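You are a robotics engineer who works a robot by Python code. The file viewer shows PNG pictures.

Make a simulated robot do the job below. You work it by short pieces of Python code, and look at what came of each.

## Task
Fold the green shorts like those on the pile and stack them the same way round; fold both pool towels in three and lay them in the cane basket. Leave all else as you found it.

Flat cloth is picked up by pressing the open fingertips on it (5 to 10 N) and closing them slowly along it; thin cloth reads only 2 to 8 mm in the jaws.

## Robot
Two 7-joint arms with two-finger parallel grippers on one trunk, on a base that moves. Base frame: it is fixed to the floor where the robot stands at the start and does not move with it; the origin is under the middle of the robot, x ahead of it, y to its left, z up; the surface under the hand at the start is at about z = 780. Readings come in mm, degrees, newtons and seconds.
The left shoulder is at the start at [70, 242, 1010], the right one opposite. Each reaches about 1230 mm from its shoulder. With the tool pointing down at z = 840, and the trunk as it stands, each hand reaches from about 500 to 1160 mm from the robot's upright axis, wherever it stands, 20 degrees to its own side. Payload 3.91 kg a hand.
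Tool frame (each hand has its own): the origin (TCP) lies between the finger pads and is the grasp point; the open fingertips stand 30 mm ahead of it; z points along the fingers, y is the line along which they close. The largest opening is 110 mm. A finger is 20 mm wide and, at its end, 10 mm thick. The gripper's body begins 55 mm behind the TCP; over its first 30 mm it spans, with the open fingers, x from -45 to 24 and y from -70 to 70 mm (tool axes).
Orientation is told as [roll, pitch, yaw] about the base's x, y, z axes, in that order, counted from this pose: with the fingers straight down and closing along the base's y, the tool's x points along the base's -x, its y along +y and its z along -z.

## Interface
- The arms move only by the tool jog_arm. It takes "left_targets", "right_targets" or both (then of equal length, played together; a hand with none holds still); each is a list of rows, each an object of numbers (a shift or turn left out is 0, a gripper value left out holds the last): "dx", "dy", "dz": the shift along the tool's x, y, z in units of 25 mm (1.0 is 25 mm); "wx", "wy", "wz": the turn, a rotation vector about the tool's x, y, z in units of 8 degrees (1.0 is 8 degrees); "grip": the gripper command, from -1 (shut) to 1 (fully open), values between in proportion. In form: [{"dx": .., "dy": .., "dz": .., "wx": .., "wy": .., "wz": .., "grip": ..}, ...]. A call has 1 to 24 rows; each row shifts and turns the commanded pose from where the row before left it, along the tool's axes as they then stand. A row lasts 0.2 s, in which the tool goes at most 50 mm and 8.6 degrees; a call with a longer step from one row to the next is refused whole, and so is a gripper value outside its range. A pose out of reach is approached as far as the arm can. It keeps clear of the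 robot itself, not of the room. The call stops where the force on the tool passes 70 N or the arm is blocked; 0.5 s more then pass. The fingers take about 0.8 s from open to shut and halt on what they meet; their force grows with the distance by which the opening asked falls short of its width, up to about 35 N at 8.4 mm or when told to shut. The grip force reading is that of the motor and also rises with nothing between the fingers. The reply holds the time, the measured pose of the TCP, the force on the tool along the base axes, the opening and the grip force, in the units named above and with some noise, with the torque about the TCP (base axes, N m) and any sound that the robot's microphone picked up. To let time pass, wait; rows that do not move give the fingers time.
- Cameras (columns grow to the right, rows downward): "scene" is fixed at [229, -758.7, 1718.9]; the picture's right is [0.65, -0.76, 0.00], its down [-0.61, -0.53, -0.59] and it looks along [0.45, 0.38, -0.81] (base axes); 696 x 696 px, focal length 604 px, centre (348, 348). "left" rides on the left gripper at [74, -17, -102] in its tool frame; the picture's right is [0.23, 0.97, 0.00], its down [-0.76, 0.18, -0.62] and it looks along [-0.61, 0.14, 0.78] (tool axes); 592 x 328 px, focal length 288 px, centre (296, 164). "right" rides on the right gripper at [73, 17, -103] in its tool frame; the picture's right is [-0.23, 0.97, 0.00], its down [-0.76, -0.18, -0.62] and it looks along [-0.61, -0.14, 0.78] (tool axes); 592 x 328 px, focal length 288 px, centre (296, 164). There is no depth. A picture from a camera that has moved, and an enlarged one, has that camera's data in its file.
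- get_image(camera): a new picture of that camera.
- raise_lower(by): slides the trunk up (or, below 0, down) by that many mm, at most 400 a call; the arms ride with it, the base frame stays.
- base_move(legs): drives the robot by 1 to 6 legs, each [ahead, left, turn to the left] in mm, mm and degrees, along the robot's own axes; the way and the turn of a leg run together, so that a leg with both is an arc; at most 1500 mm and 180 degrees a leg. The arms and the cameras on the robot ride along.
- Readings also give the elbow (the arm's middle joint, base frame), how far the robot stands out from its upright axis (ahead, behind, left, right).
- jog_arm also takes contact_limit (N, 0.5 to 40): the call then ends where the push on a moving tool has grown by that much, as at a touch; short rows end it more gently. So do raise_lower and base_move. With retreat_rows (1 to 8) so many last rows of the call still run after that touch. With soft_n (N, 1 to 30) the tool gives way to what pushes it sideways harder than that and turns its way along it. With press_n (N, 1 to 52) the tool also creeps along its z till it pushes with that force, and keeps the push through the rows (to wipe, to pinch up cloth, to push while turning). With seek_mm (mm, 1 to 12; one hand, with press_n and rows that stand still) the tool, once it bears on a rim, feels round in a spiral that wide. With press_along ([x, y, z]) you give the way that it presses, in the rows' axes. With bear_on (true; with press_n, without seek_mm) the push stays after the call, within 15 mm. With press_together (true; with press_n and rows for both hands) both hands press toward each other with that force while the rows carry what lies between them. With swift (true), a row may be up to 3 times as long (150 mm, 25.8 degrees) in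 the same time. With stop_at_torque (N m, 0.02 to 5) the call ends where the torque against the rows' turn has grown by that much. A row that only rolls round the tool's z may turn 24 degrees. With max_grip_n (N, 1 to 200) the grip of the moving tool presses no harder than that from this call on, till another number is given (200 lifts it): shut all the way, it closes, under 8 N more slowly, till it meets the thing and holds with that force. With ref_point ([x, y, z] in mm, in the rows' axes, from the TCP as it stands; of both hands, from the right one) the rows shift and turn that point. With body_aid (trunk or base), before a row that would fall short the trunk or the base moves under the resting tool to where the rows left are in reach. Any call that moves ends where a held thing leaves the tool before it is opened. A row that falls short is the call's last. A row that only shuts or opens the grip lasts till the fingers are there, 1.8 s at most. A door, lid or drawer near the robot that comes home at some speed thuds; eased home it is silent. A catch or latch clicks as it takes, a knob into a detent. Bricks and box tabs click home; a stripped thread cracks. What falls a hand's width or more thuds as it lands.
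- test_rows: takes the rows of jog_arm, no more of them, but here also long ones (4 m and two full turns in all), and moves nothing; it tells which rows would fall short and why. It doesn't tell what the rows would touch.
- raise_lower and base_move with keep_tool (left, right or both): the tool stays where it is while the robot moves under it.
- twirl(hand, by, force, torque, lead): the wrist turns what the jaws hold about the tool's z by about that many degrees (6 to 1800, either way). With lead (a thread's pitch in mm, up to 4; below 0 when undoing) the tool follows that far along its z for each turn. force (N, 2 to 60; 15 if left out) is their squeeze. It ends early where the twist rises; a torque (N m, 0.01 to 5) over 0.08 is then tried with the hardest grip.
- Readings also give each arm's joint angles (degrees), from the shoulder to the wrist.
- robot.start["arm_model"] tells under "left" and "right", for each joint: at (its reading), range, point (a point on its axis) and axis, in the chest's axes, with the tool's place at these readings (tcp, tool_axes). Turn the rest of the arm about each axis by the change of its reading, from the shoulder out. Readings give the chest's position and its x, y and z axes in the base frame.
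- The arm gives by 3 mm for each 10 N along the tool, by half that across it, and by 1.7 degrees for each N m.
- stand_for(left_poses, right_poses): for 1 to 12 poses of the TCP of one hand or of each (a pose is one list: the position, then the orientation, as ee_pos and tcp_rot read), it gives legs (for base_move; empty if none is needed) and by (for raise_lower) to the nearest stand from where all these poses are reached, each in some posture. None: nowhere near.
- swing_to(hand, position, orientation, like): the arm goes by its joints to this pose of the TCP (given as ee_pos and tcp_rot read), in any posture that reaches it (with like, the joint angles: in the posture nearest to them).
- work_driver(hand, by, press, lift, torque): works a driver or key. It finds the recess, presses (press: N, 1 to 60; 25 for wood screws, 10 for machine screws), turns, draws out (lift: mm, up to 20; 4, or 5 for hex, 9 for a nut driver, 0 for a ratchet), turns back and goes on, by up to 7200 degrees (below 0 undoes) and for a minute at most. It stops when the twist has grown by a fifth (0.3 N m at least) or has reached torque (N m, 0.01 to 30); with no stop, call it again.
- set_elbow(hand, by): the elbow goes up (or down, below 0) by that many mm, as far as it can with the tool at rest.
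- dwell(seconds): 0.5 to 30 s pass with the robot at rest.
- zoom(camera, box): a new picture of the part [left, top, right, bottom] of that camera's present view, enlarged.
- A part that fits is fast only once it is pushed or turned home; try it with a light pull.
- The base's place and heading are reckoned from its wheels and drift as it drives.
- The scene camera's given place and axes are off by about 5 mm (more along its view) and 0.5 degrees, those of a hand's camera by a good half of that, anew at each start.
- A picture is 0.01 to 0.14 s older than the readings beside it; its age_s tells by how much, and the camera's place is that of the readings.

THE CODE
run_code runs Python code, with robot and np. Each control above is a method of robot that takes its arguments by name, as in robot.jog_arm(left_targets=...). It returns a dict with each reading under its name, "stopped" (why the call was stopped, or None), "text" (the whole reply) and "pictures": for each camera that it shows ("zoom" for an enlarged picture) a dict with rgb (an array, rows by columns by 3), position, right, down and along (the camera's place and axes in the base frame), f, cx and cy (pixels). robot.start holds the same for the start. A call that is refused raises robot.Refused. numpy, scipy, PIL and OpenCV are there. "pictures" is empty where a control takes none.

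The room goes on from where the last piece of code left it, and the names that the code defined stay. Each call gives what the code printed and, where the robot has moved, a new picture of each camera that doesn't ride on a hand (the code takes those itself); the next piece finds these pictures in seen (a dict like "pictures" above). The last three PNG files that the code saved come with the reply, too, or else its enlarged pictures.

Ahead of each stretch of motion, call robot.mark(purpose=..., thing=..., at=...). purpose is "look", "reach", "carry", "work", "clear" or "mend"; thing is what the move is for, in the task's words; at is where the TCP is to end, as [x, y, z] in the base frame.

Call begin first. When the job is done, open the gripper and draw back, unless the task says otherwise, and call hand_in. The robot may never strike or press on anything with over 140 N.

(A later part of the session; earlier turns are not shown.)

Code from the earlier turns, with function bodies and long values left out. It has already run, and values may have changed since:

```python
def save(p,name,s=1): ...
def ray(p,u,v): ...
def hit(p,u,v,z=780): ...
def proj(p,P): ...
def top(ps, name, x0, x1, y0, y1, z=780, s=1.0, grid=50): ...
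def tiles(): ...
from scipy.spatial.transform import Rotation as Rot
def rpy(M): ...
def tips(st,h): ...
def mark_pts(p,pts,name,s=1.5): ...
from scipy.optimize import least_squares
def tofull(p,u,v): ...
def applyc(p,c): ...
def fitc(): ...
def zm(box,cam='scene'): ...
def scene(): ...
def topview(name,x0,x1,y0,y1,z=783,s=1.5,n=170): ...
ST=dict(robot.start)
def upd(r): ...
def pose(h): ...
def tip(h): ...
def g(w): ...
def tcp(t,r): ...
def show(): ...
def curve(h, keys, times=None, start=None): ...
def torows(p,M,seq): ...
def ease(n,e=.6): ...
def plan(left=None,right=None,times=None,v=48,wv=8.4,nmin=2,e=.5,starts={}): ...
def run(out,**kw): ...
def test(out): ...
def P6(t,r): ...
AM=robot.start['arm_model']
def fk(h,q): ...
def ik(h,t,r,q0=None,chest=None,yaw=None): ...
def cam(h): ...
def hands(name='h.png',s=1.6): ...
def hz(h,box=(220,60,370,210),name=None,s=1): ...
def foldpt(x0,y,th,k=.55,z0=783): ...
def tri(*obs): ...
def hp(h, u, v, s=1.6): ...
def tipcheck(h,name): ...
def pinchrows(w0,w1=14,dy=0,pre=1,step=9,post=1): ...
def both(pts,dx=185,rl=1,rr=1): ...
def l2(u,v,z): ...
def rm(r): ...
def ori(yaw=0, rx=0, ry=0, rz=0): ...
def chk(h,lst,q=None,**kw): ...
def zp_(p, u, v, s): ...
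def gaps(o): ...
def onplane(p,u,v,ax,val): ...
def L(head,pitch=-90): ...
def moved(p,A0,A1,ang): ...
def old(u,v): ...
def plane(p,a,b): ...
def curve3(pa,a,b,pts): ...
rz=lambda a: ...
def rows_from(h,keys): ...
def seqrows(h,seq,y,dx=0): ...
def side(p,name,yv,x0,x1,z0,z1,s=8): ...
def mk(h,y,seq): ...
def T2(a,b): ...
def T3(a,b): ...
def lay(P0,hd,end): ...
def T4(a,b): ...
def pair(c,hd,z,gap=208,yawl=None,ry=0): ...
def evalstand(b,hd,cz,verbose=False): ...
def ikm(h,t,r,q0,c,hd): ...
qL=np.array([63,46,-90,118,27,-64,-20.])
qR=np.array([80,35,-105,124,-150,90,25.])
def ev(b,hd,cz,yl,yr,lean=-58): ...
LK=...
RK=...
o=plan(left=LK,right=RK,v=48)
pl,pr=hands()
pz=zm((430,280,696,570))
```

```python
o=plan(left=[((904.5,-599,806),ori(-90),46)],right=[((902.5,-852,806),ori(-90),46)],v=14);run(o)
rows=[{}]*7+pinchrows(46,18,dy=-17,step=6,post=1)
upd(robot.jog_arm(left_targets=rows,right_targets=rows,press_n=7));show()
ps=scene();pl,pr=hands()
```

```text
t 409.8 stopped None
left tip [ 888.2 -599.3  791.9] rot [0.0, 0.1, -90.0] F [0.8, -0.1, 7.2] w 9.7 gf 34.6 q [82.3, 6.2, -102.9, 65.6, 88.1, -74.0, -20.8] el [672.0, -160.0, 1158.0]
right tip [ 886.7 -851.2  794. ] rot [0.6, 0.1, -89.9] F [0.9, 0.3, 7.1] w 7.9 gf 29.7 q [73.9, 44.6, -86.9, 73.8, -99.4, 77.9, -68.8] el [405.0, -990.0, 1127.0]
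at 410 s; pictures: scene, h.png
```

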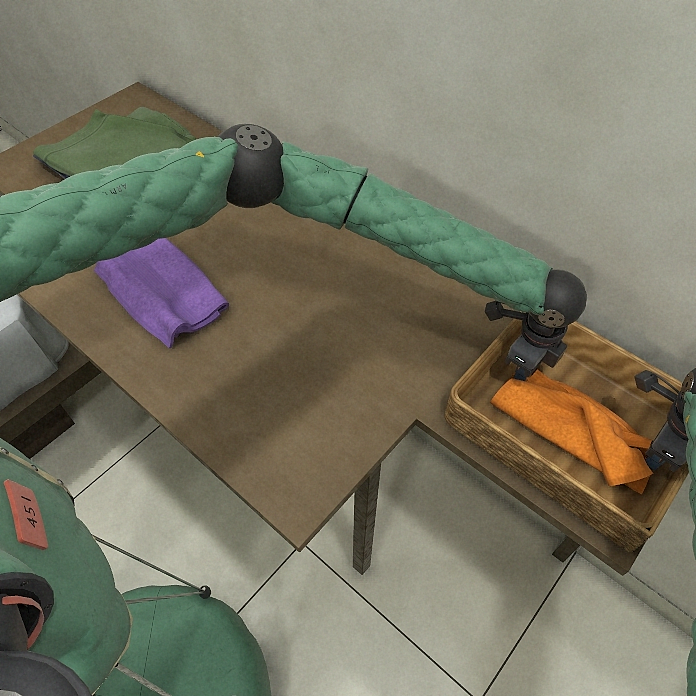

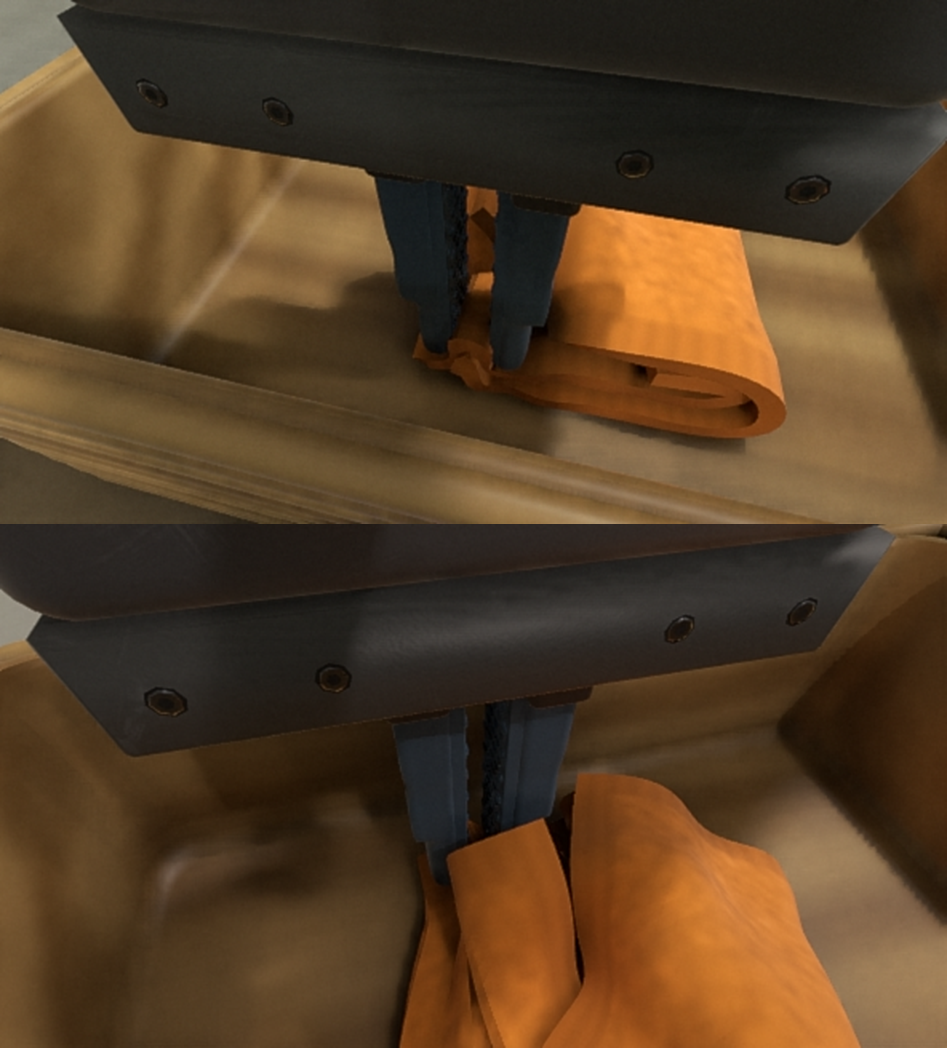

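```python
def pair2(c,z,hd=90,gap=251,ry=0):
    u=np.array([np.cos(np.radians(hd)),np.sin(np.radians(hd))]);c=np.array(c,float)
    return ((*(c+u*gap/2),z),ori(-90,0,ry,hd-90)),((*(c-u*gap/2),z),ori(-90,0,ry,hd-90))
ks=[pair2((878,-725),870),pair2((850,-722),1020),pair2((835,-700),1170,ry=-4),pair2((800,-540),1215,84,ry=-8),pair2((750,-310),1190,73.5,ry=-10)]
o=plan(left=[k[0] for k in ks],right=[k[1] for k in ks],times=[1.3,2.7,4.1,5.5,7.2],v=40);print(len(o['left']));test(o)
robot.mark(purpose='mend',thing='orange pool towel: lift it out to the table',at=[714,-430,1220])
run(o);show()
ps=scene();pl,pr=hands()
pp=zm((230,60,560,390));save(pp,'z.png',1.4)
```

```text
33
33 rows: every row is in reach
t 419.0 stopped None
left tip [ 783.5 -188.2 1186.3] rot [10.2, -0.3, -106.3] F [-0.1, 0.6, -0.9] w 9.4 gf 34.7 q [106.2, 55.6, -90.1, 115.1, 95.5, -91.4, -38.0] el [522.0, 271.0, 1332.0]
right tip [ 717.  -428.  1186.6] rot [9.4, -0.3, -106.6] F [-0.3, 0.3, -0.5] w 7.6 gf 29.2 q [97.4, 29.1, -79.2, 111.6, -88.6, 101.2, 0.3] el [512.0, -882.0, 1309.0]
at 421 s; pictures: scene, h.png, z.png
```

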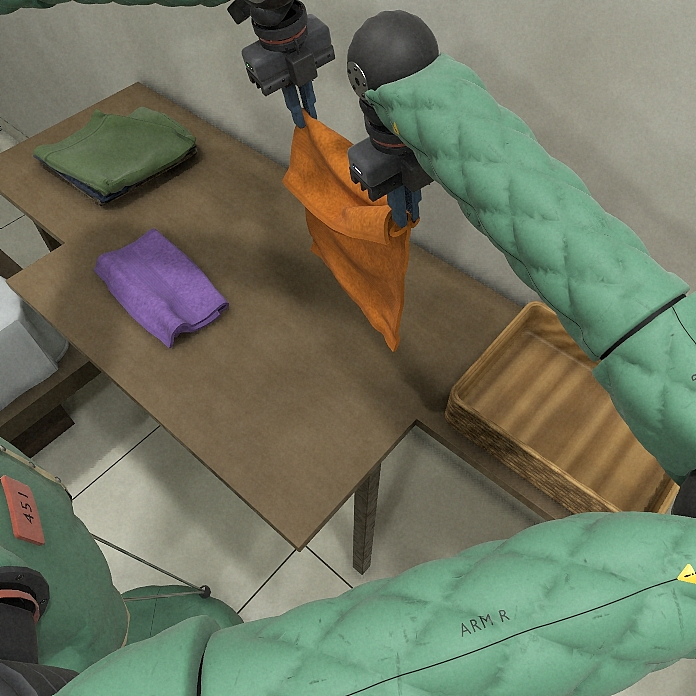

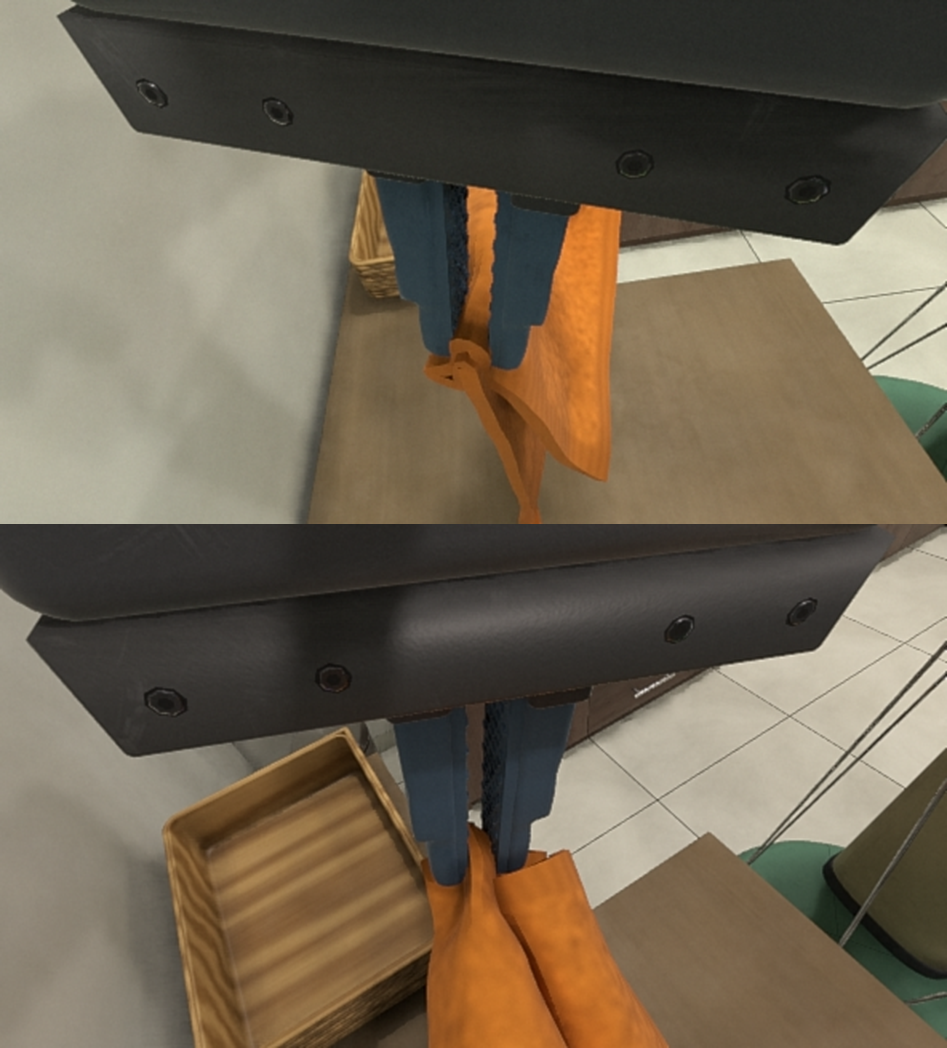

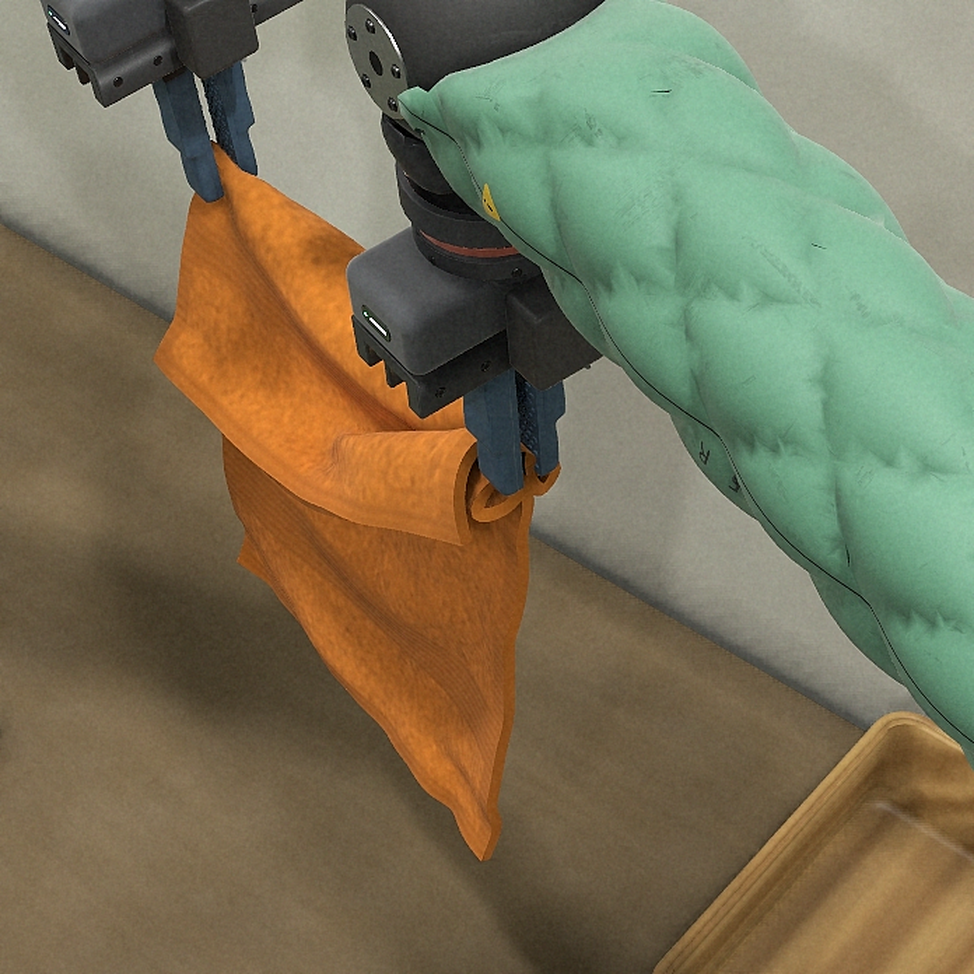

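```python
robot.mark(purpose='mend',thing='orange pool towel: carry it to the front edge of the table',at=[420,-380,1160])
r=upd(robot.base_move(legs=[[-292,-159,16.6]]));show();print(ST['robot x, y, heading'],ST['chest position'])
ps=scene();pl,pr=hands()
```

```text
t 423.3 stopped None
left tip [ 411.9 -140.2 1187.6] rot [10.3, -0.2, -89.9] F [-0.3, 0.2, -1.0] w 9.4 gf 34.9 q [106.2, 55.7, -90.1, 115.2, 95.4, -91.4, -38.1] el [31.0, 226.0, 1332.0]
right tip [ 417.  -389.5 1186.9] rot [9.6, -0.2, -90.1] F [-0.3, 0.2, -0.4] w 7.6 gf 29.1 q [97.4, 29.1, -79.2, 111.7, -88.7, 101.1, 0.5] el [352.0, -883.0, 1309.0]
[-259.1, -491.2, 8.1] [-253.3, -487.4, 1238.0]
at 425 s; pictures: scene, h.png
```

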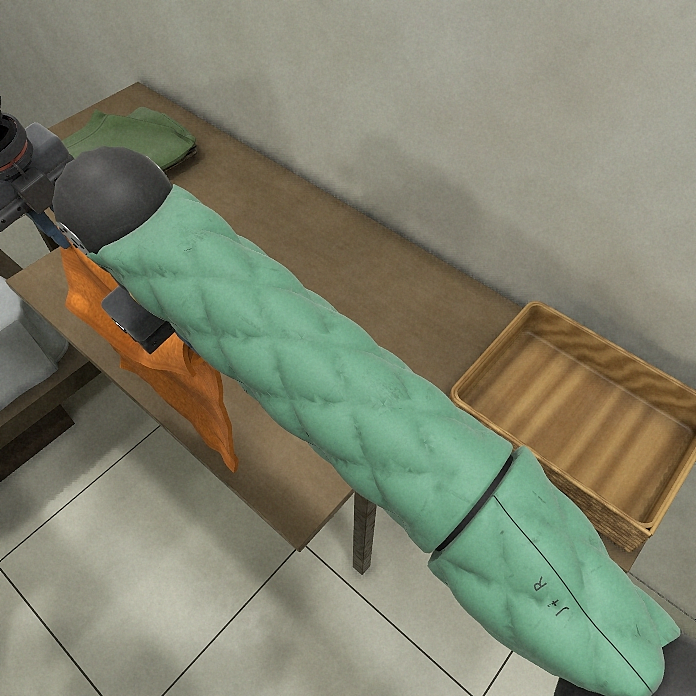

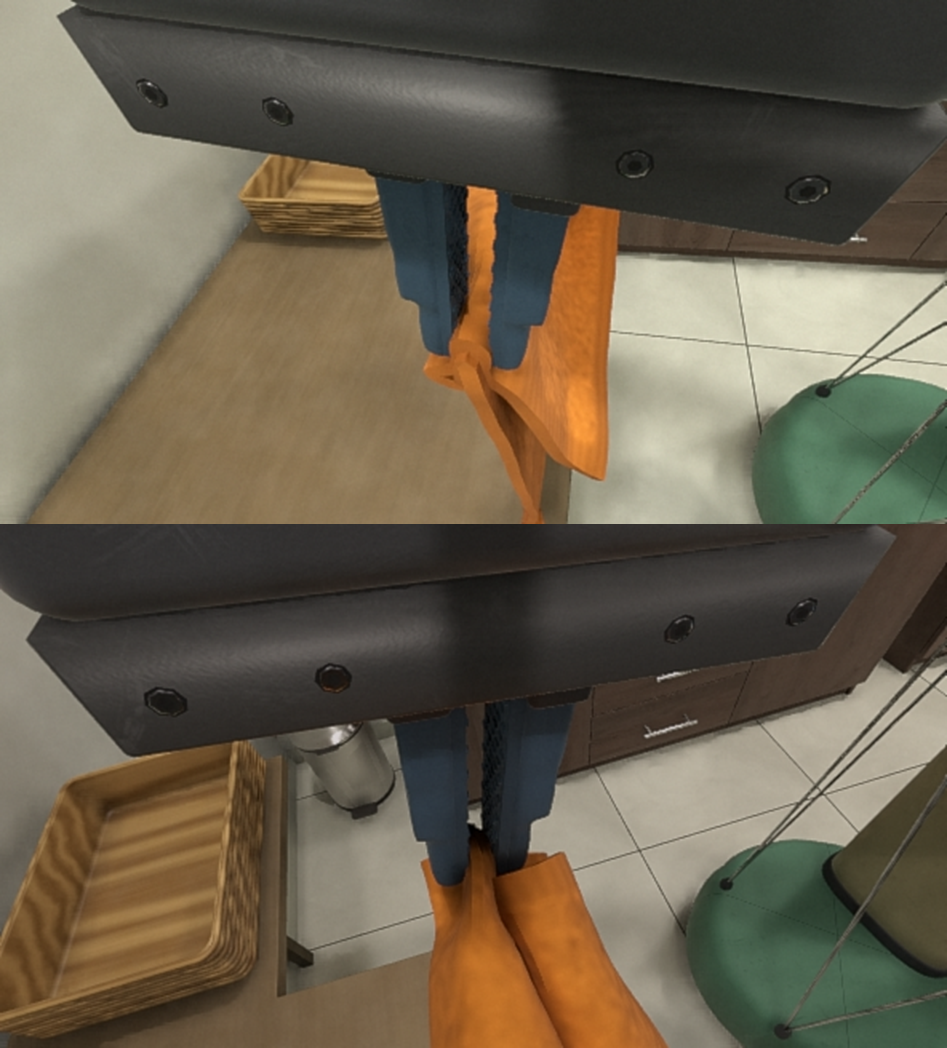

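```python
pR=hz('right',(330,0,530,120),'hzr.png',1.6)
print('notch right cam',hit(pr,*hp('right',279,995),780).round(1),'edge',hit(pr,*hp('right',425,964),780).round(1),'left cam front edge',hit(pl,*hp('left',570,480),780).round(1),hit(pl,*hp('left',569,520),780).round(1))
print('scene: notch',hit(ps,417,419,780).round(1),'corner',hit(ps,299,548,780).round(1),'front',hit(ps,160,423,780).round(1),hit(ps,6,280,780).round(1))
print('hem R',[onplane(ps,233,472,1,y).round() for y in(-395,-400,-405)])
print(proj(ps,np.array([tip('left'),tip('right')])))
pp=zm((0,190,300,490));save(pp,'z.png',1.4)
```

```text
notch right cam [ 697.2 -513.6  780. ] edge [ 519.9 -499.6  780. ] left cam front edge [ 397.1 -213.6  780. ] [ 394.3 -175.2  780. ]
scene: notch [ 696.1 -507.   780. ] corner [ 396.8 -506.   780. ] front [ 395.2 -172.3  780. ] [399.5 333.  780. ]
hem R [array([ 389., -395.,  911.]), array([ 387., -400.,  923.]), array([ 385., -405.,  934.])]
[[ 71.03196607 239.70633413]
 [209.4735317  344.82934425]]
at 427 s; pictures: hzr.png, z.png
```

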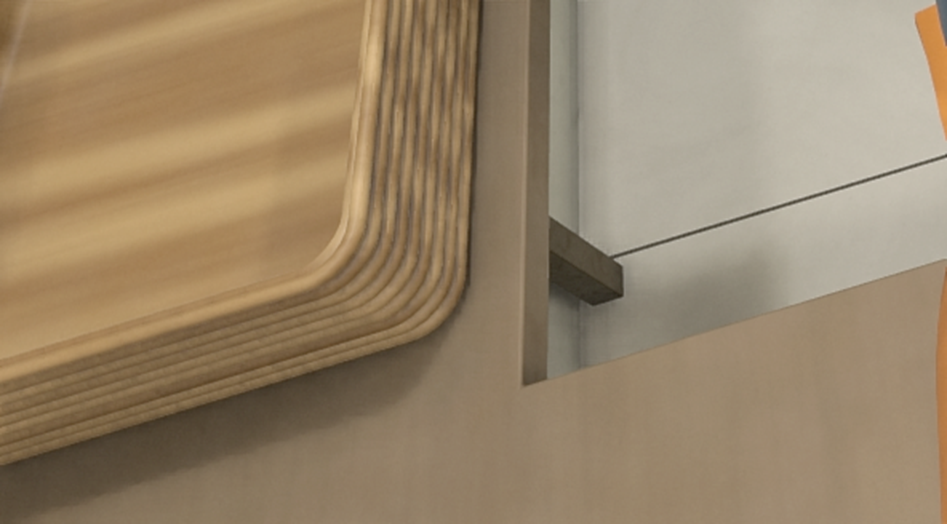

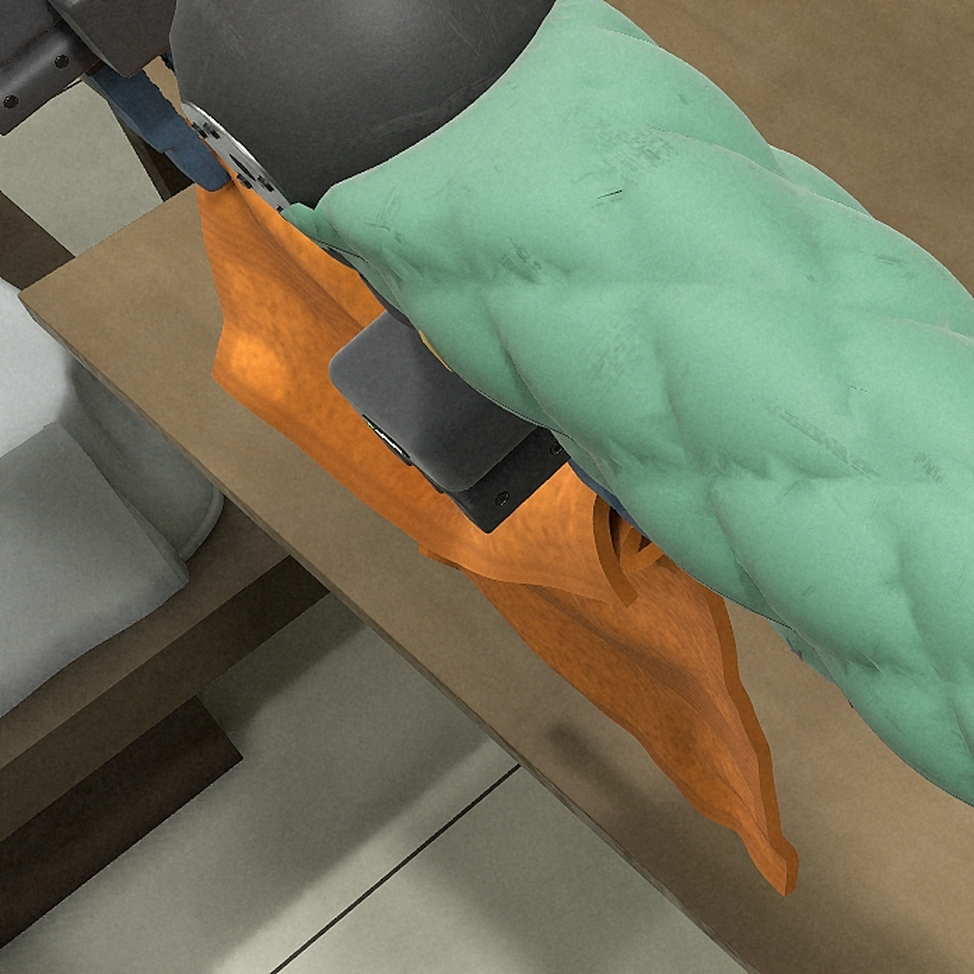

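```python
robot.mark(purpose='mend',thing='orange pool towel: lay it with its hem over the table edge',at=[640,-392,835])
upd(robot.raise_lower(by=-55))
pth=[(372,1105,-10),(368,1030,-10),(440,978,-10),(520,915,-8),(585,855,-5),(622,815,-2)]
LK=[((x,-142,z),ori(-90,0,a)) for x,z,a in pth];RK=[((x,-392,z),ori(-90,0,a)) for x,z,a in pth]
o=plan(left=LK,right=RK,v=30);print(len(o['left']));test(o);run(o);show()
ps=scene();pl,pr=hands()
pp=zm((100,280,400,580));save(pp,'z.png',1.4)
```

```text
23
23 rows: every row is in reach
t 433.9 stopped None
left tip [ 622.6 -141.5  813.4] rot [2.0, 0.0, -90.0] F [-0.1, 0.1, -0.9] w 9.4 gf 34.8 q [86.3, 36.3, -98.8, 79.6, 87.2, -76.6, -54.0] el [183.0, 111.0, 1144.0]
right tip [ 622.5 -391.3  814.5] rot [2.3, -0.1, -89.9] F [-0.4, 0.1, -0.4] w 7.6 gf 28.9 q [80.3, 23.6, -89.5, 81.0, -101.0, 83.9, -24.2] el [363.0, -832.0, 1093.0]
at 434 s; pictures: scene, h.png, z.png
```

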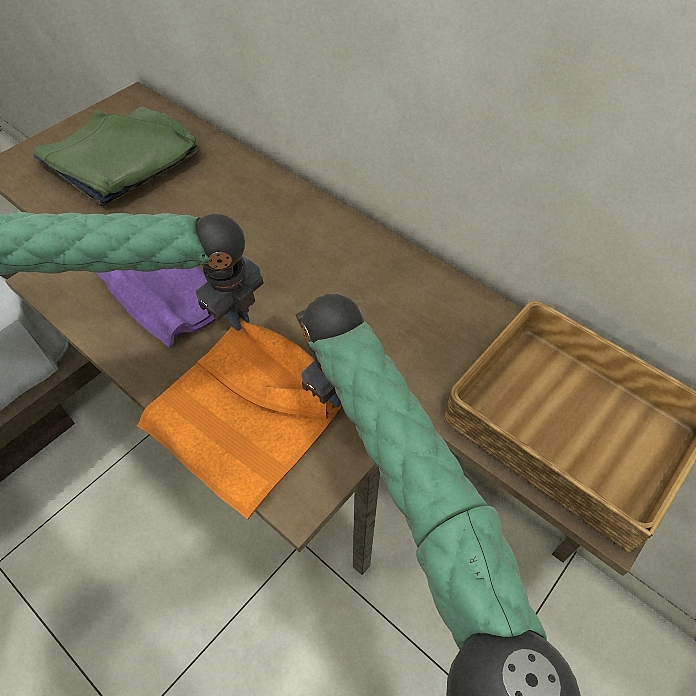

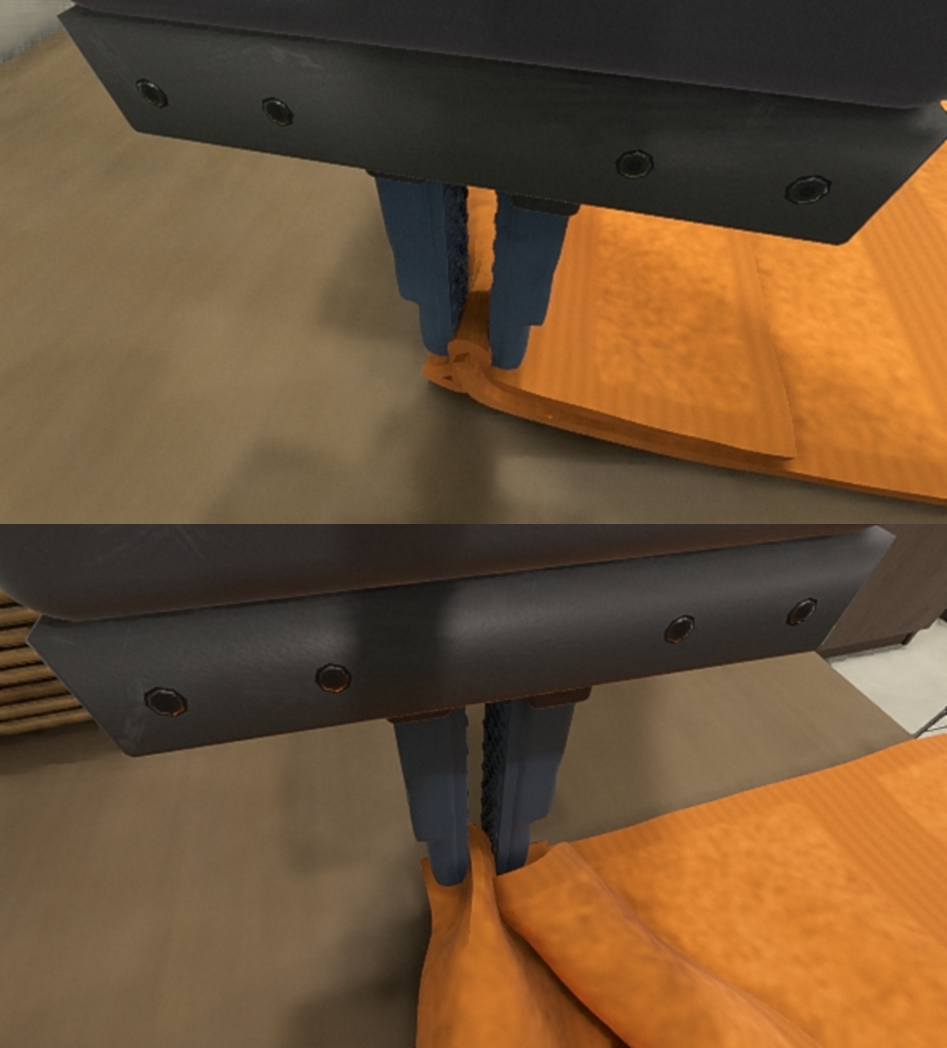

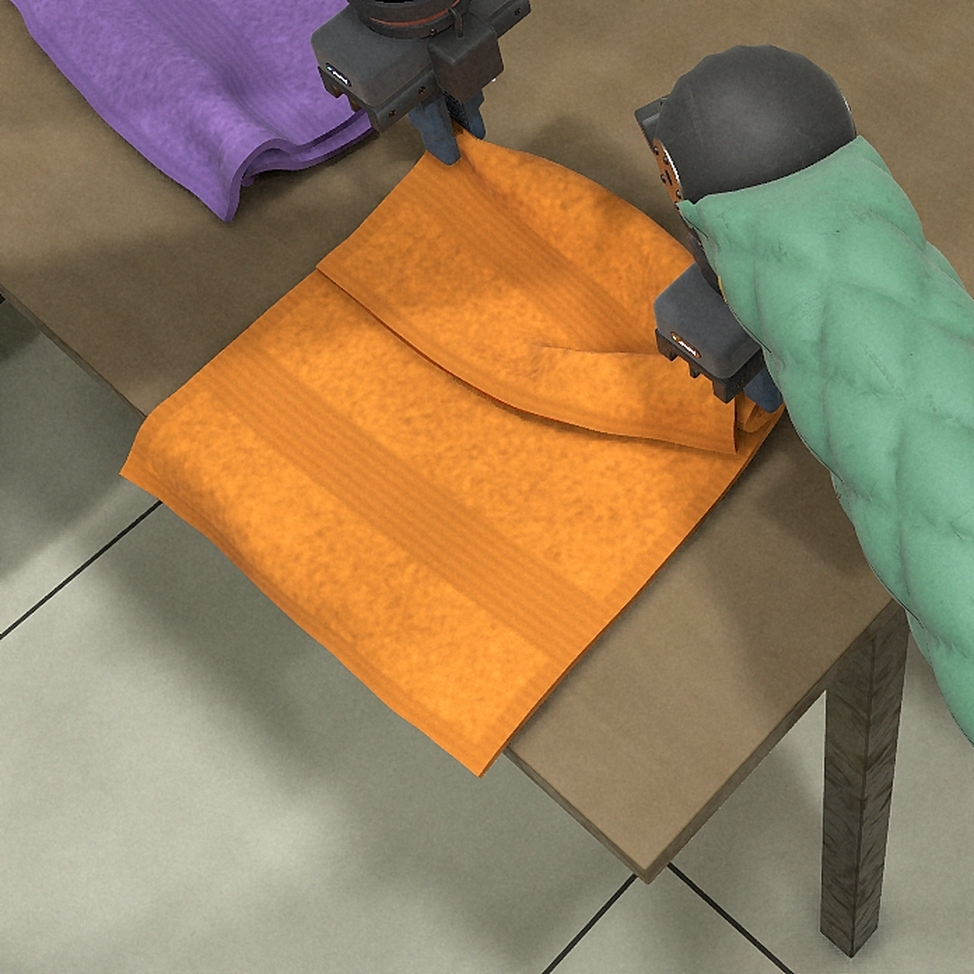

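```python
print('edge L',[hit(pp,u/1.4,v/1.4,785).round().tolist() for u,v in((147,417),(230,345),(316,270))],'edge R',[hit(pp,u/1.4,v/1.4,785).round().tolist() for u,v in((505,745),(600,628),(700,515))])
print('corner L',[onplane(pp,120/1.4,473/1.4,1,y).round().tolist() for y in(-122,-126,-130)])
print('corner R',[onplane(pp,481/1.4,777/1.4,1,y).round().tolist() for y in(-398,-401,-404)])
print('L edge by left cam',hit(pl,*hp('left',940,503),783).round(),'R',hit(pr,*hp('right',940,736),785).round(),hit(pr,*hp('right',800,772),785).round())
```

```text
edge L [[396.0, -133.0, 785.0], [455.0, -131.0, 785.0], [520.0, -128.0, 785.0]] edge R [[395.0, -413.0, 785.0], [469.0, -405.0, 785.0], [549.0, -400.0, 785.0]]
corner L [[371.0, -122.0, 743.0], [370.0, -126.0, 749.0], [369.0, -130.0, 755.0]]
corner R [[384.0, -398.0, 736.0], [383.0, -401.0, 745.0], [381.0, -404.0, 753.0]]
L edge by left cam [ 474. -131.  783.] R [ 395. -416.  785.] [ 470. -414.  785.]
at 434 s; pictures: none, as the robot has not moved
```

```python
robot.mark(purpose='mend',thing='orange pool towel: take its hem corners at the table edge',at=[367,-400,800])
seq=[(621,805,-2,None),(621,803,-2,22),(622,803,-2,34),(622,806,-2,36),(620,835,-3,36)]
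upd(robot.jog_arm(left_targets=seqrows('left',seq,-142),right_targets=seqrows('right',seq,-391)))
LK=[((560,-144,880),ori(-90,0,-16),44),((420,-147,865),ori(-90,0,-48),58),((345,-148,810),ori(-90,0,-68),64),((335,-148,776),ori(-90,0,-72),64)]
RK=[((560,-394,880),ori(-90,0,-14),40),((420,-398,865),ori(-90,0,-42),40),((352,-400,815),ori(-90,0,-57),40),((345,-400,785),ori(-90,0,-60),40)]
o=plan(left=LK,right=RK,v=38,wv=7.5);print(len(o['left']));test(o);chk('right',[k[:2] for k in RK])
```

```text
13
13 rows: every row is in reach
right [ 560 -394  880] [ 14.  -0. -90.] err 0.0 [  83.   28.  -90.   97. -110.   85.  -12.] elbow [ 362. -872. 1119.]
right [ 420 -398  865] [ 42.   0. -90.] err 0.0 [  79.   30.  -97.  124. -146.   95.   13.] elbow [ 350. -889. 1082.]
right [ 352 -400  815] [ 57.  -0. -90.] err 0.0 [  81.   24. -114.  129. -164.  104.   30.] elbow [ 366. -834. 1085.]
right [ 345 -400  785] [ 60.  -0. -90.] err 0.0 [  86.   18. -125.  128. -164.  104.   40.] elbow [ 380. -785. 1121.]
at 436 s; pictures: scene
```

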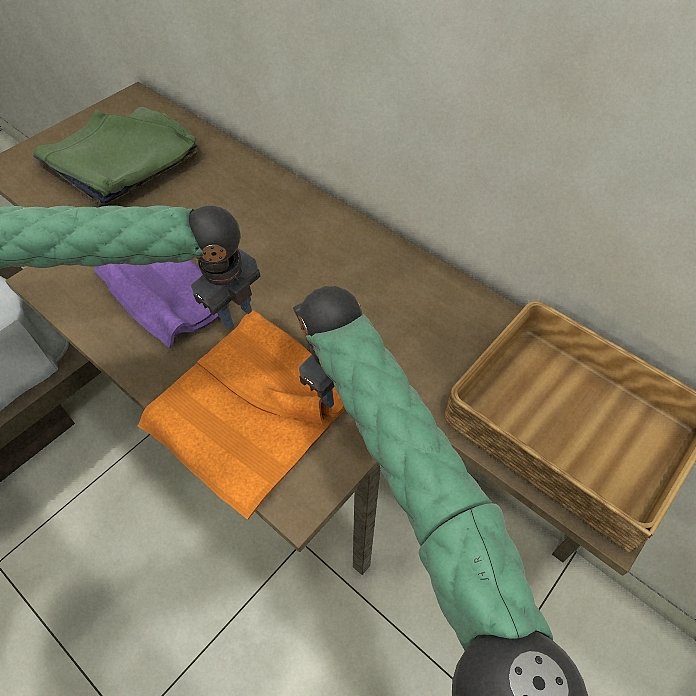

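```python
run(o);show()
ps=scene();pl,pr=hands()
pp=zm((60,330,330,600));save(pp,'z.png',1.4)
```

```text
t 439.5 stopped None
left tip [ 334.7 -149.1  776.2] rot [72.0, -0.3, -89.8] F [0.6, 0.0, -1.0] w 64.1 gf 0.0 q [58.6, 65.9, -102.8, 132.8, -29.0, -63.7, 13.7] el [-85.0, 263.0, 1039.0]
right tip [ 345.1 -400.5  785.4] rot [59.9, 0.1, -90.1] F [-0.5, -1.0, -0.3] w 39.6 gf 0.1 q [87.5, 17.8, -125.5, 128.2, -163.2, 103.5, 41.3] el [376.0, -784.0, 1134.1]
at 439 s; pictures: scene, h.png, z.png
```

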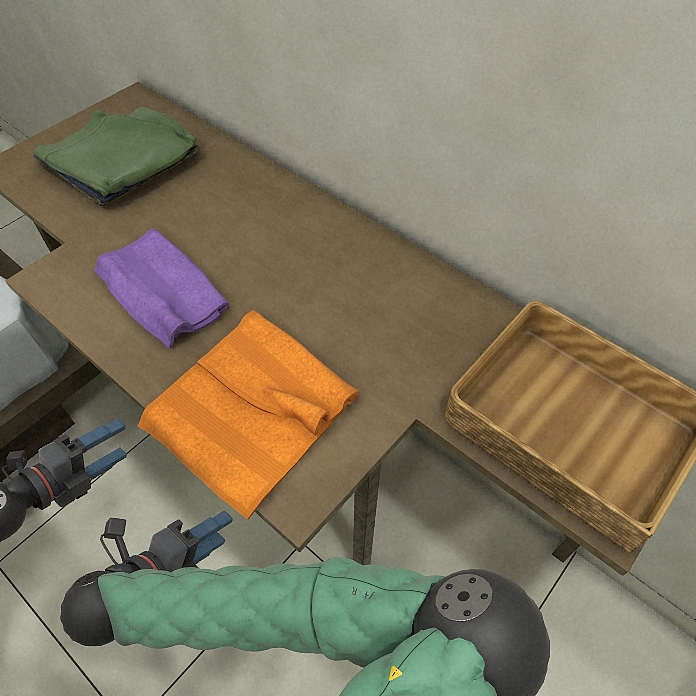

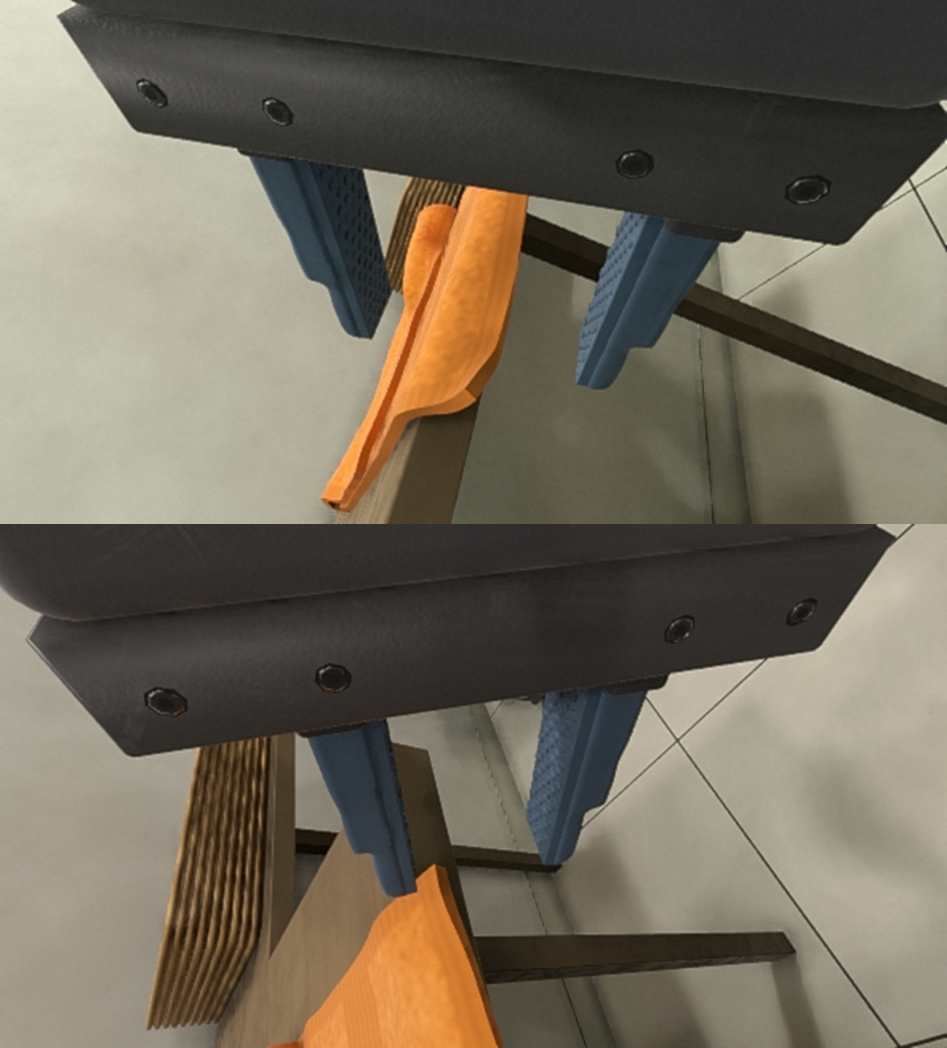

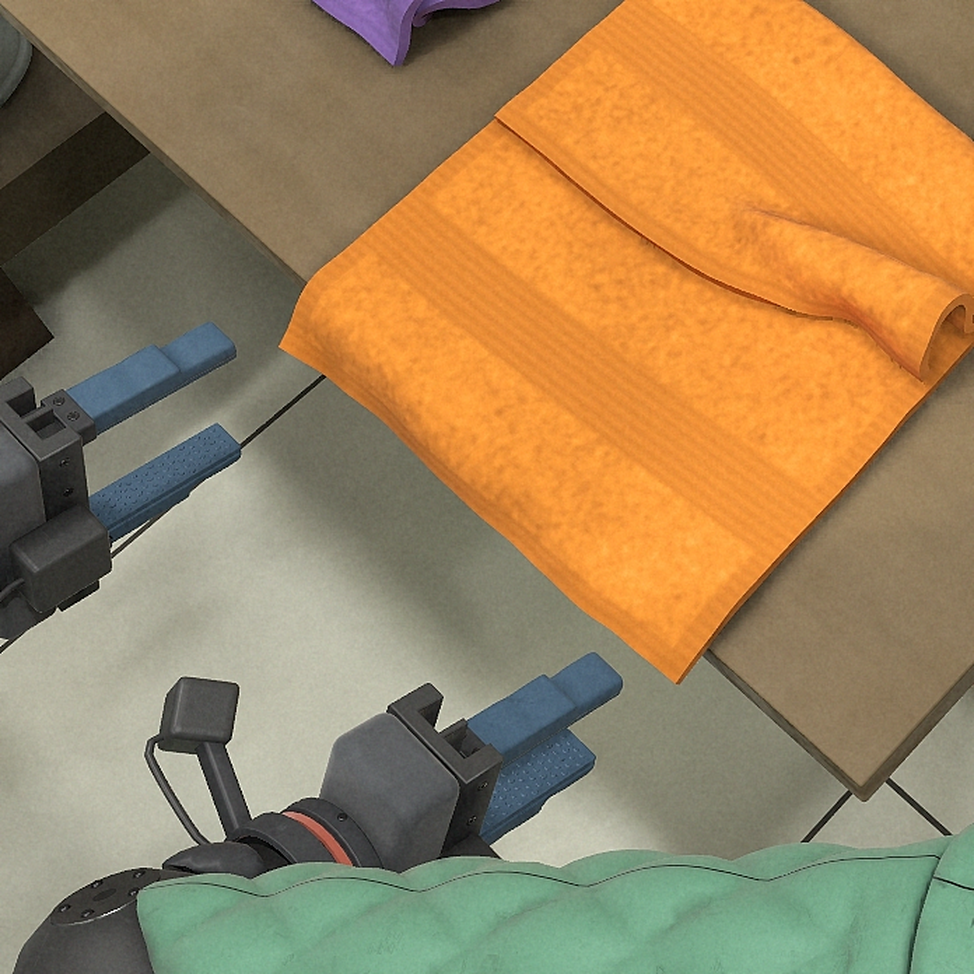

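```python
show()
import inspect
```

```text
t 439.5 stopped None
left tip [ 334.7 -149.1  776.2] rot [72.0, -0.3, -89.8] F [0.6, 0.0, -1.0] w 64.1 gf 0.0 q [58.6, 65.9, -102.8, 132.8, -29.0, -63.7, 13.7] el [-85.0, 263.0, 1039.0]
right tip [ 345.1 -400.5  785.4] rot [59.9, 0.1, -90.1] F [-0.5, -1.0, -0.3] w 39.6 gf 0.1 q [87.5, 17.8, -125.5, 128.2, -163.2, 103.5, 41.3] el [376.0, -784.0, 1134.1]
at 439 s; pictures: none, as the robot has not moved
```

```python
sc=scene(); save(sc,'s.png',1.4)
ps=hands()
top(sc,'t.png',300,1050,-950,350,z=785,s=.9)
```

```text
at 439 s; pictures: s.png, h.png, t.png
```

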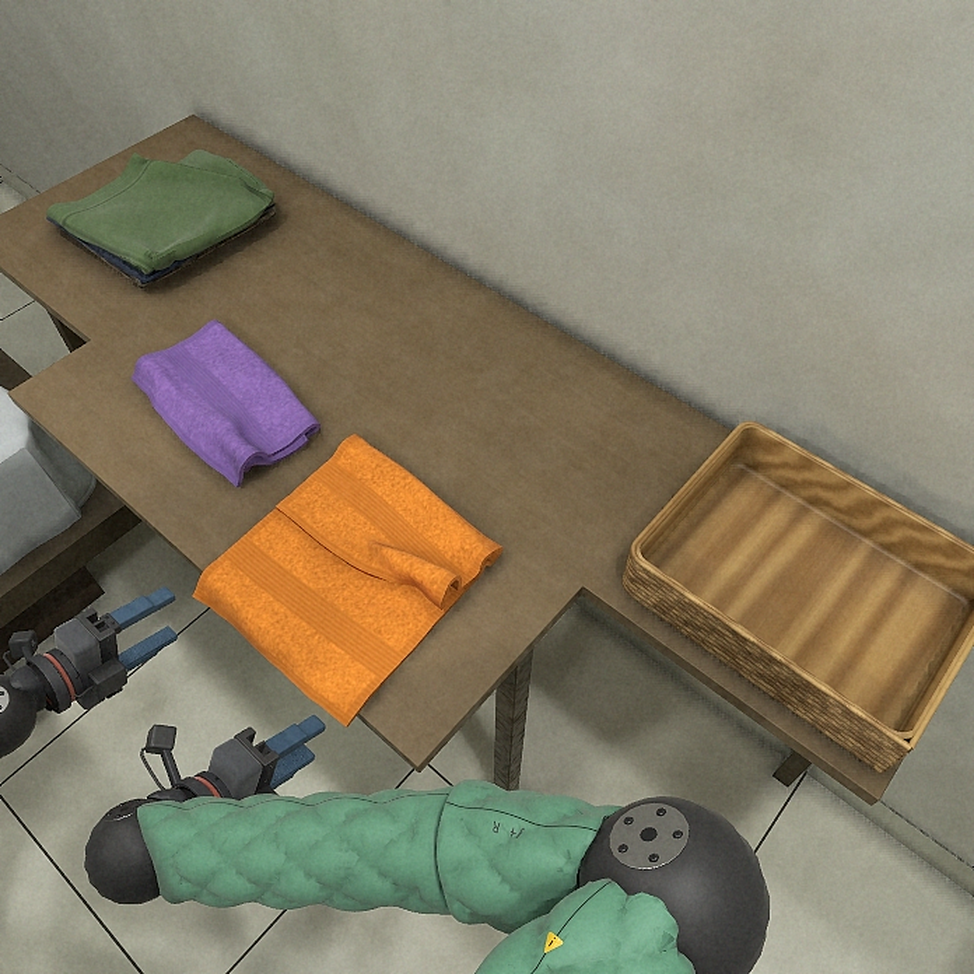

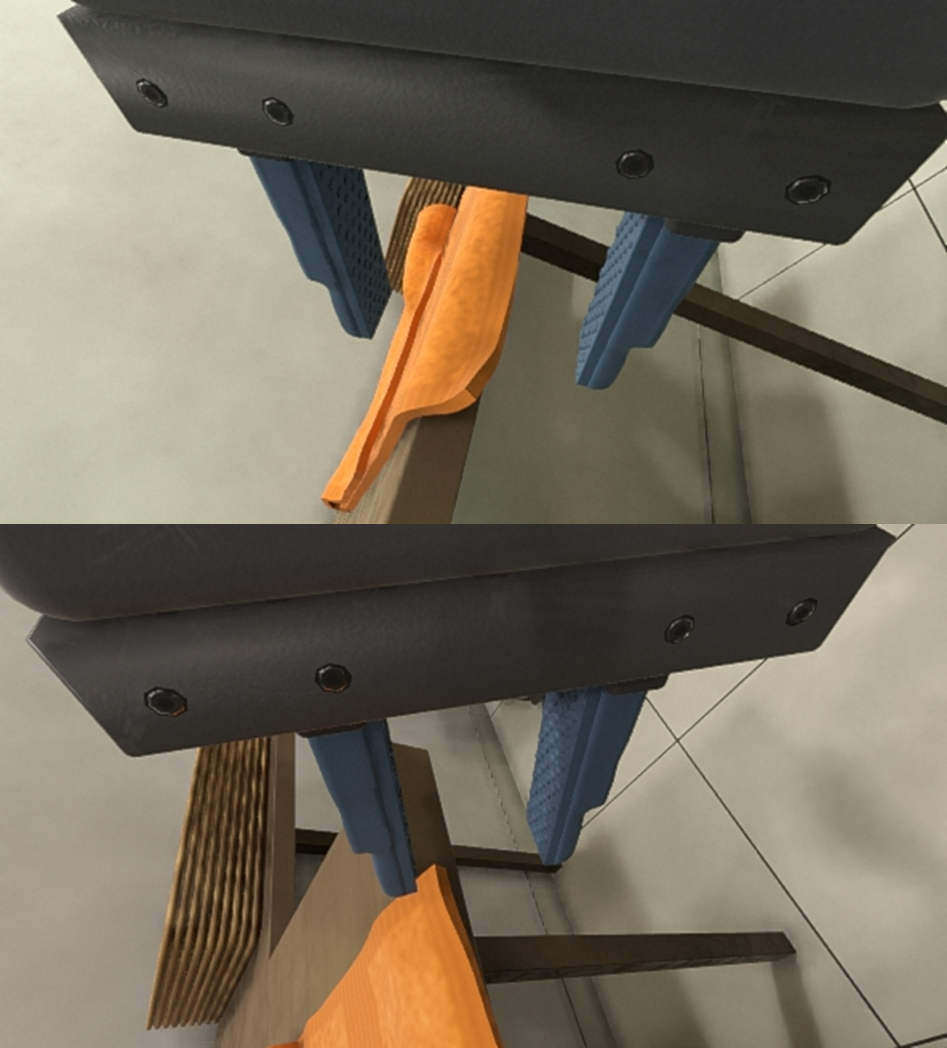

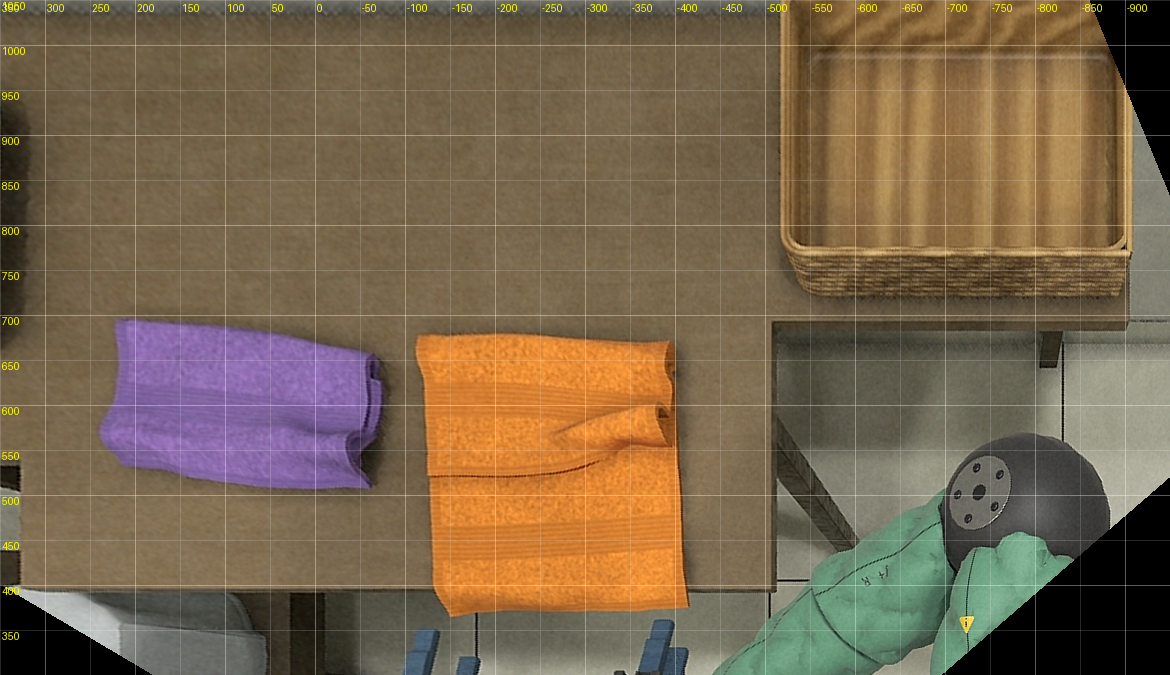

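```python
robot.mark(purpose='reach',thing='orange pool towel',at=list(tcp((401,-149,772),ori(-90,0,-72))))
o=plan(left=[((401,-149,772),ori(-90,0,-72),64)],right=[((402,-400,784),ori(-90,0,-60),36)],v=20)
test(o)
r=run(o); show()
ps=hands()
pp=zm((100,360,320,580)); save(pp,'z.png',1.4)
```

```text
5 rows: every row is in reach
t 440.8 stopped None
left tip [ 401.5 -148.6  772.6] rot [72.2, 0.0, -90.2] F [-0.2, 0.4, -0.7] w 64.1 gf 0.1 q [61.3, 62.0, -101.2, 126.2, -25.2, -59.9, 13.2] el [-48.0, 250.0, 1035.0]
right tip [ 402.1 -399.3  783.5] rot [59.8, 0.0, -90.1] F [-0.7, -0.9, -0.3] w 35.6 gf 0.0 q [88.9, 19.9, -125.0, 123.4, -163.1, 96.8, 38.4] el [374.0, -802.0, 1148.0]
at 441 s; pictures: scene, h.png, z.png
```

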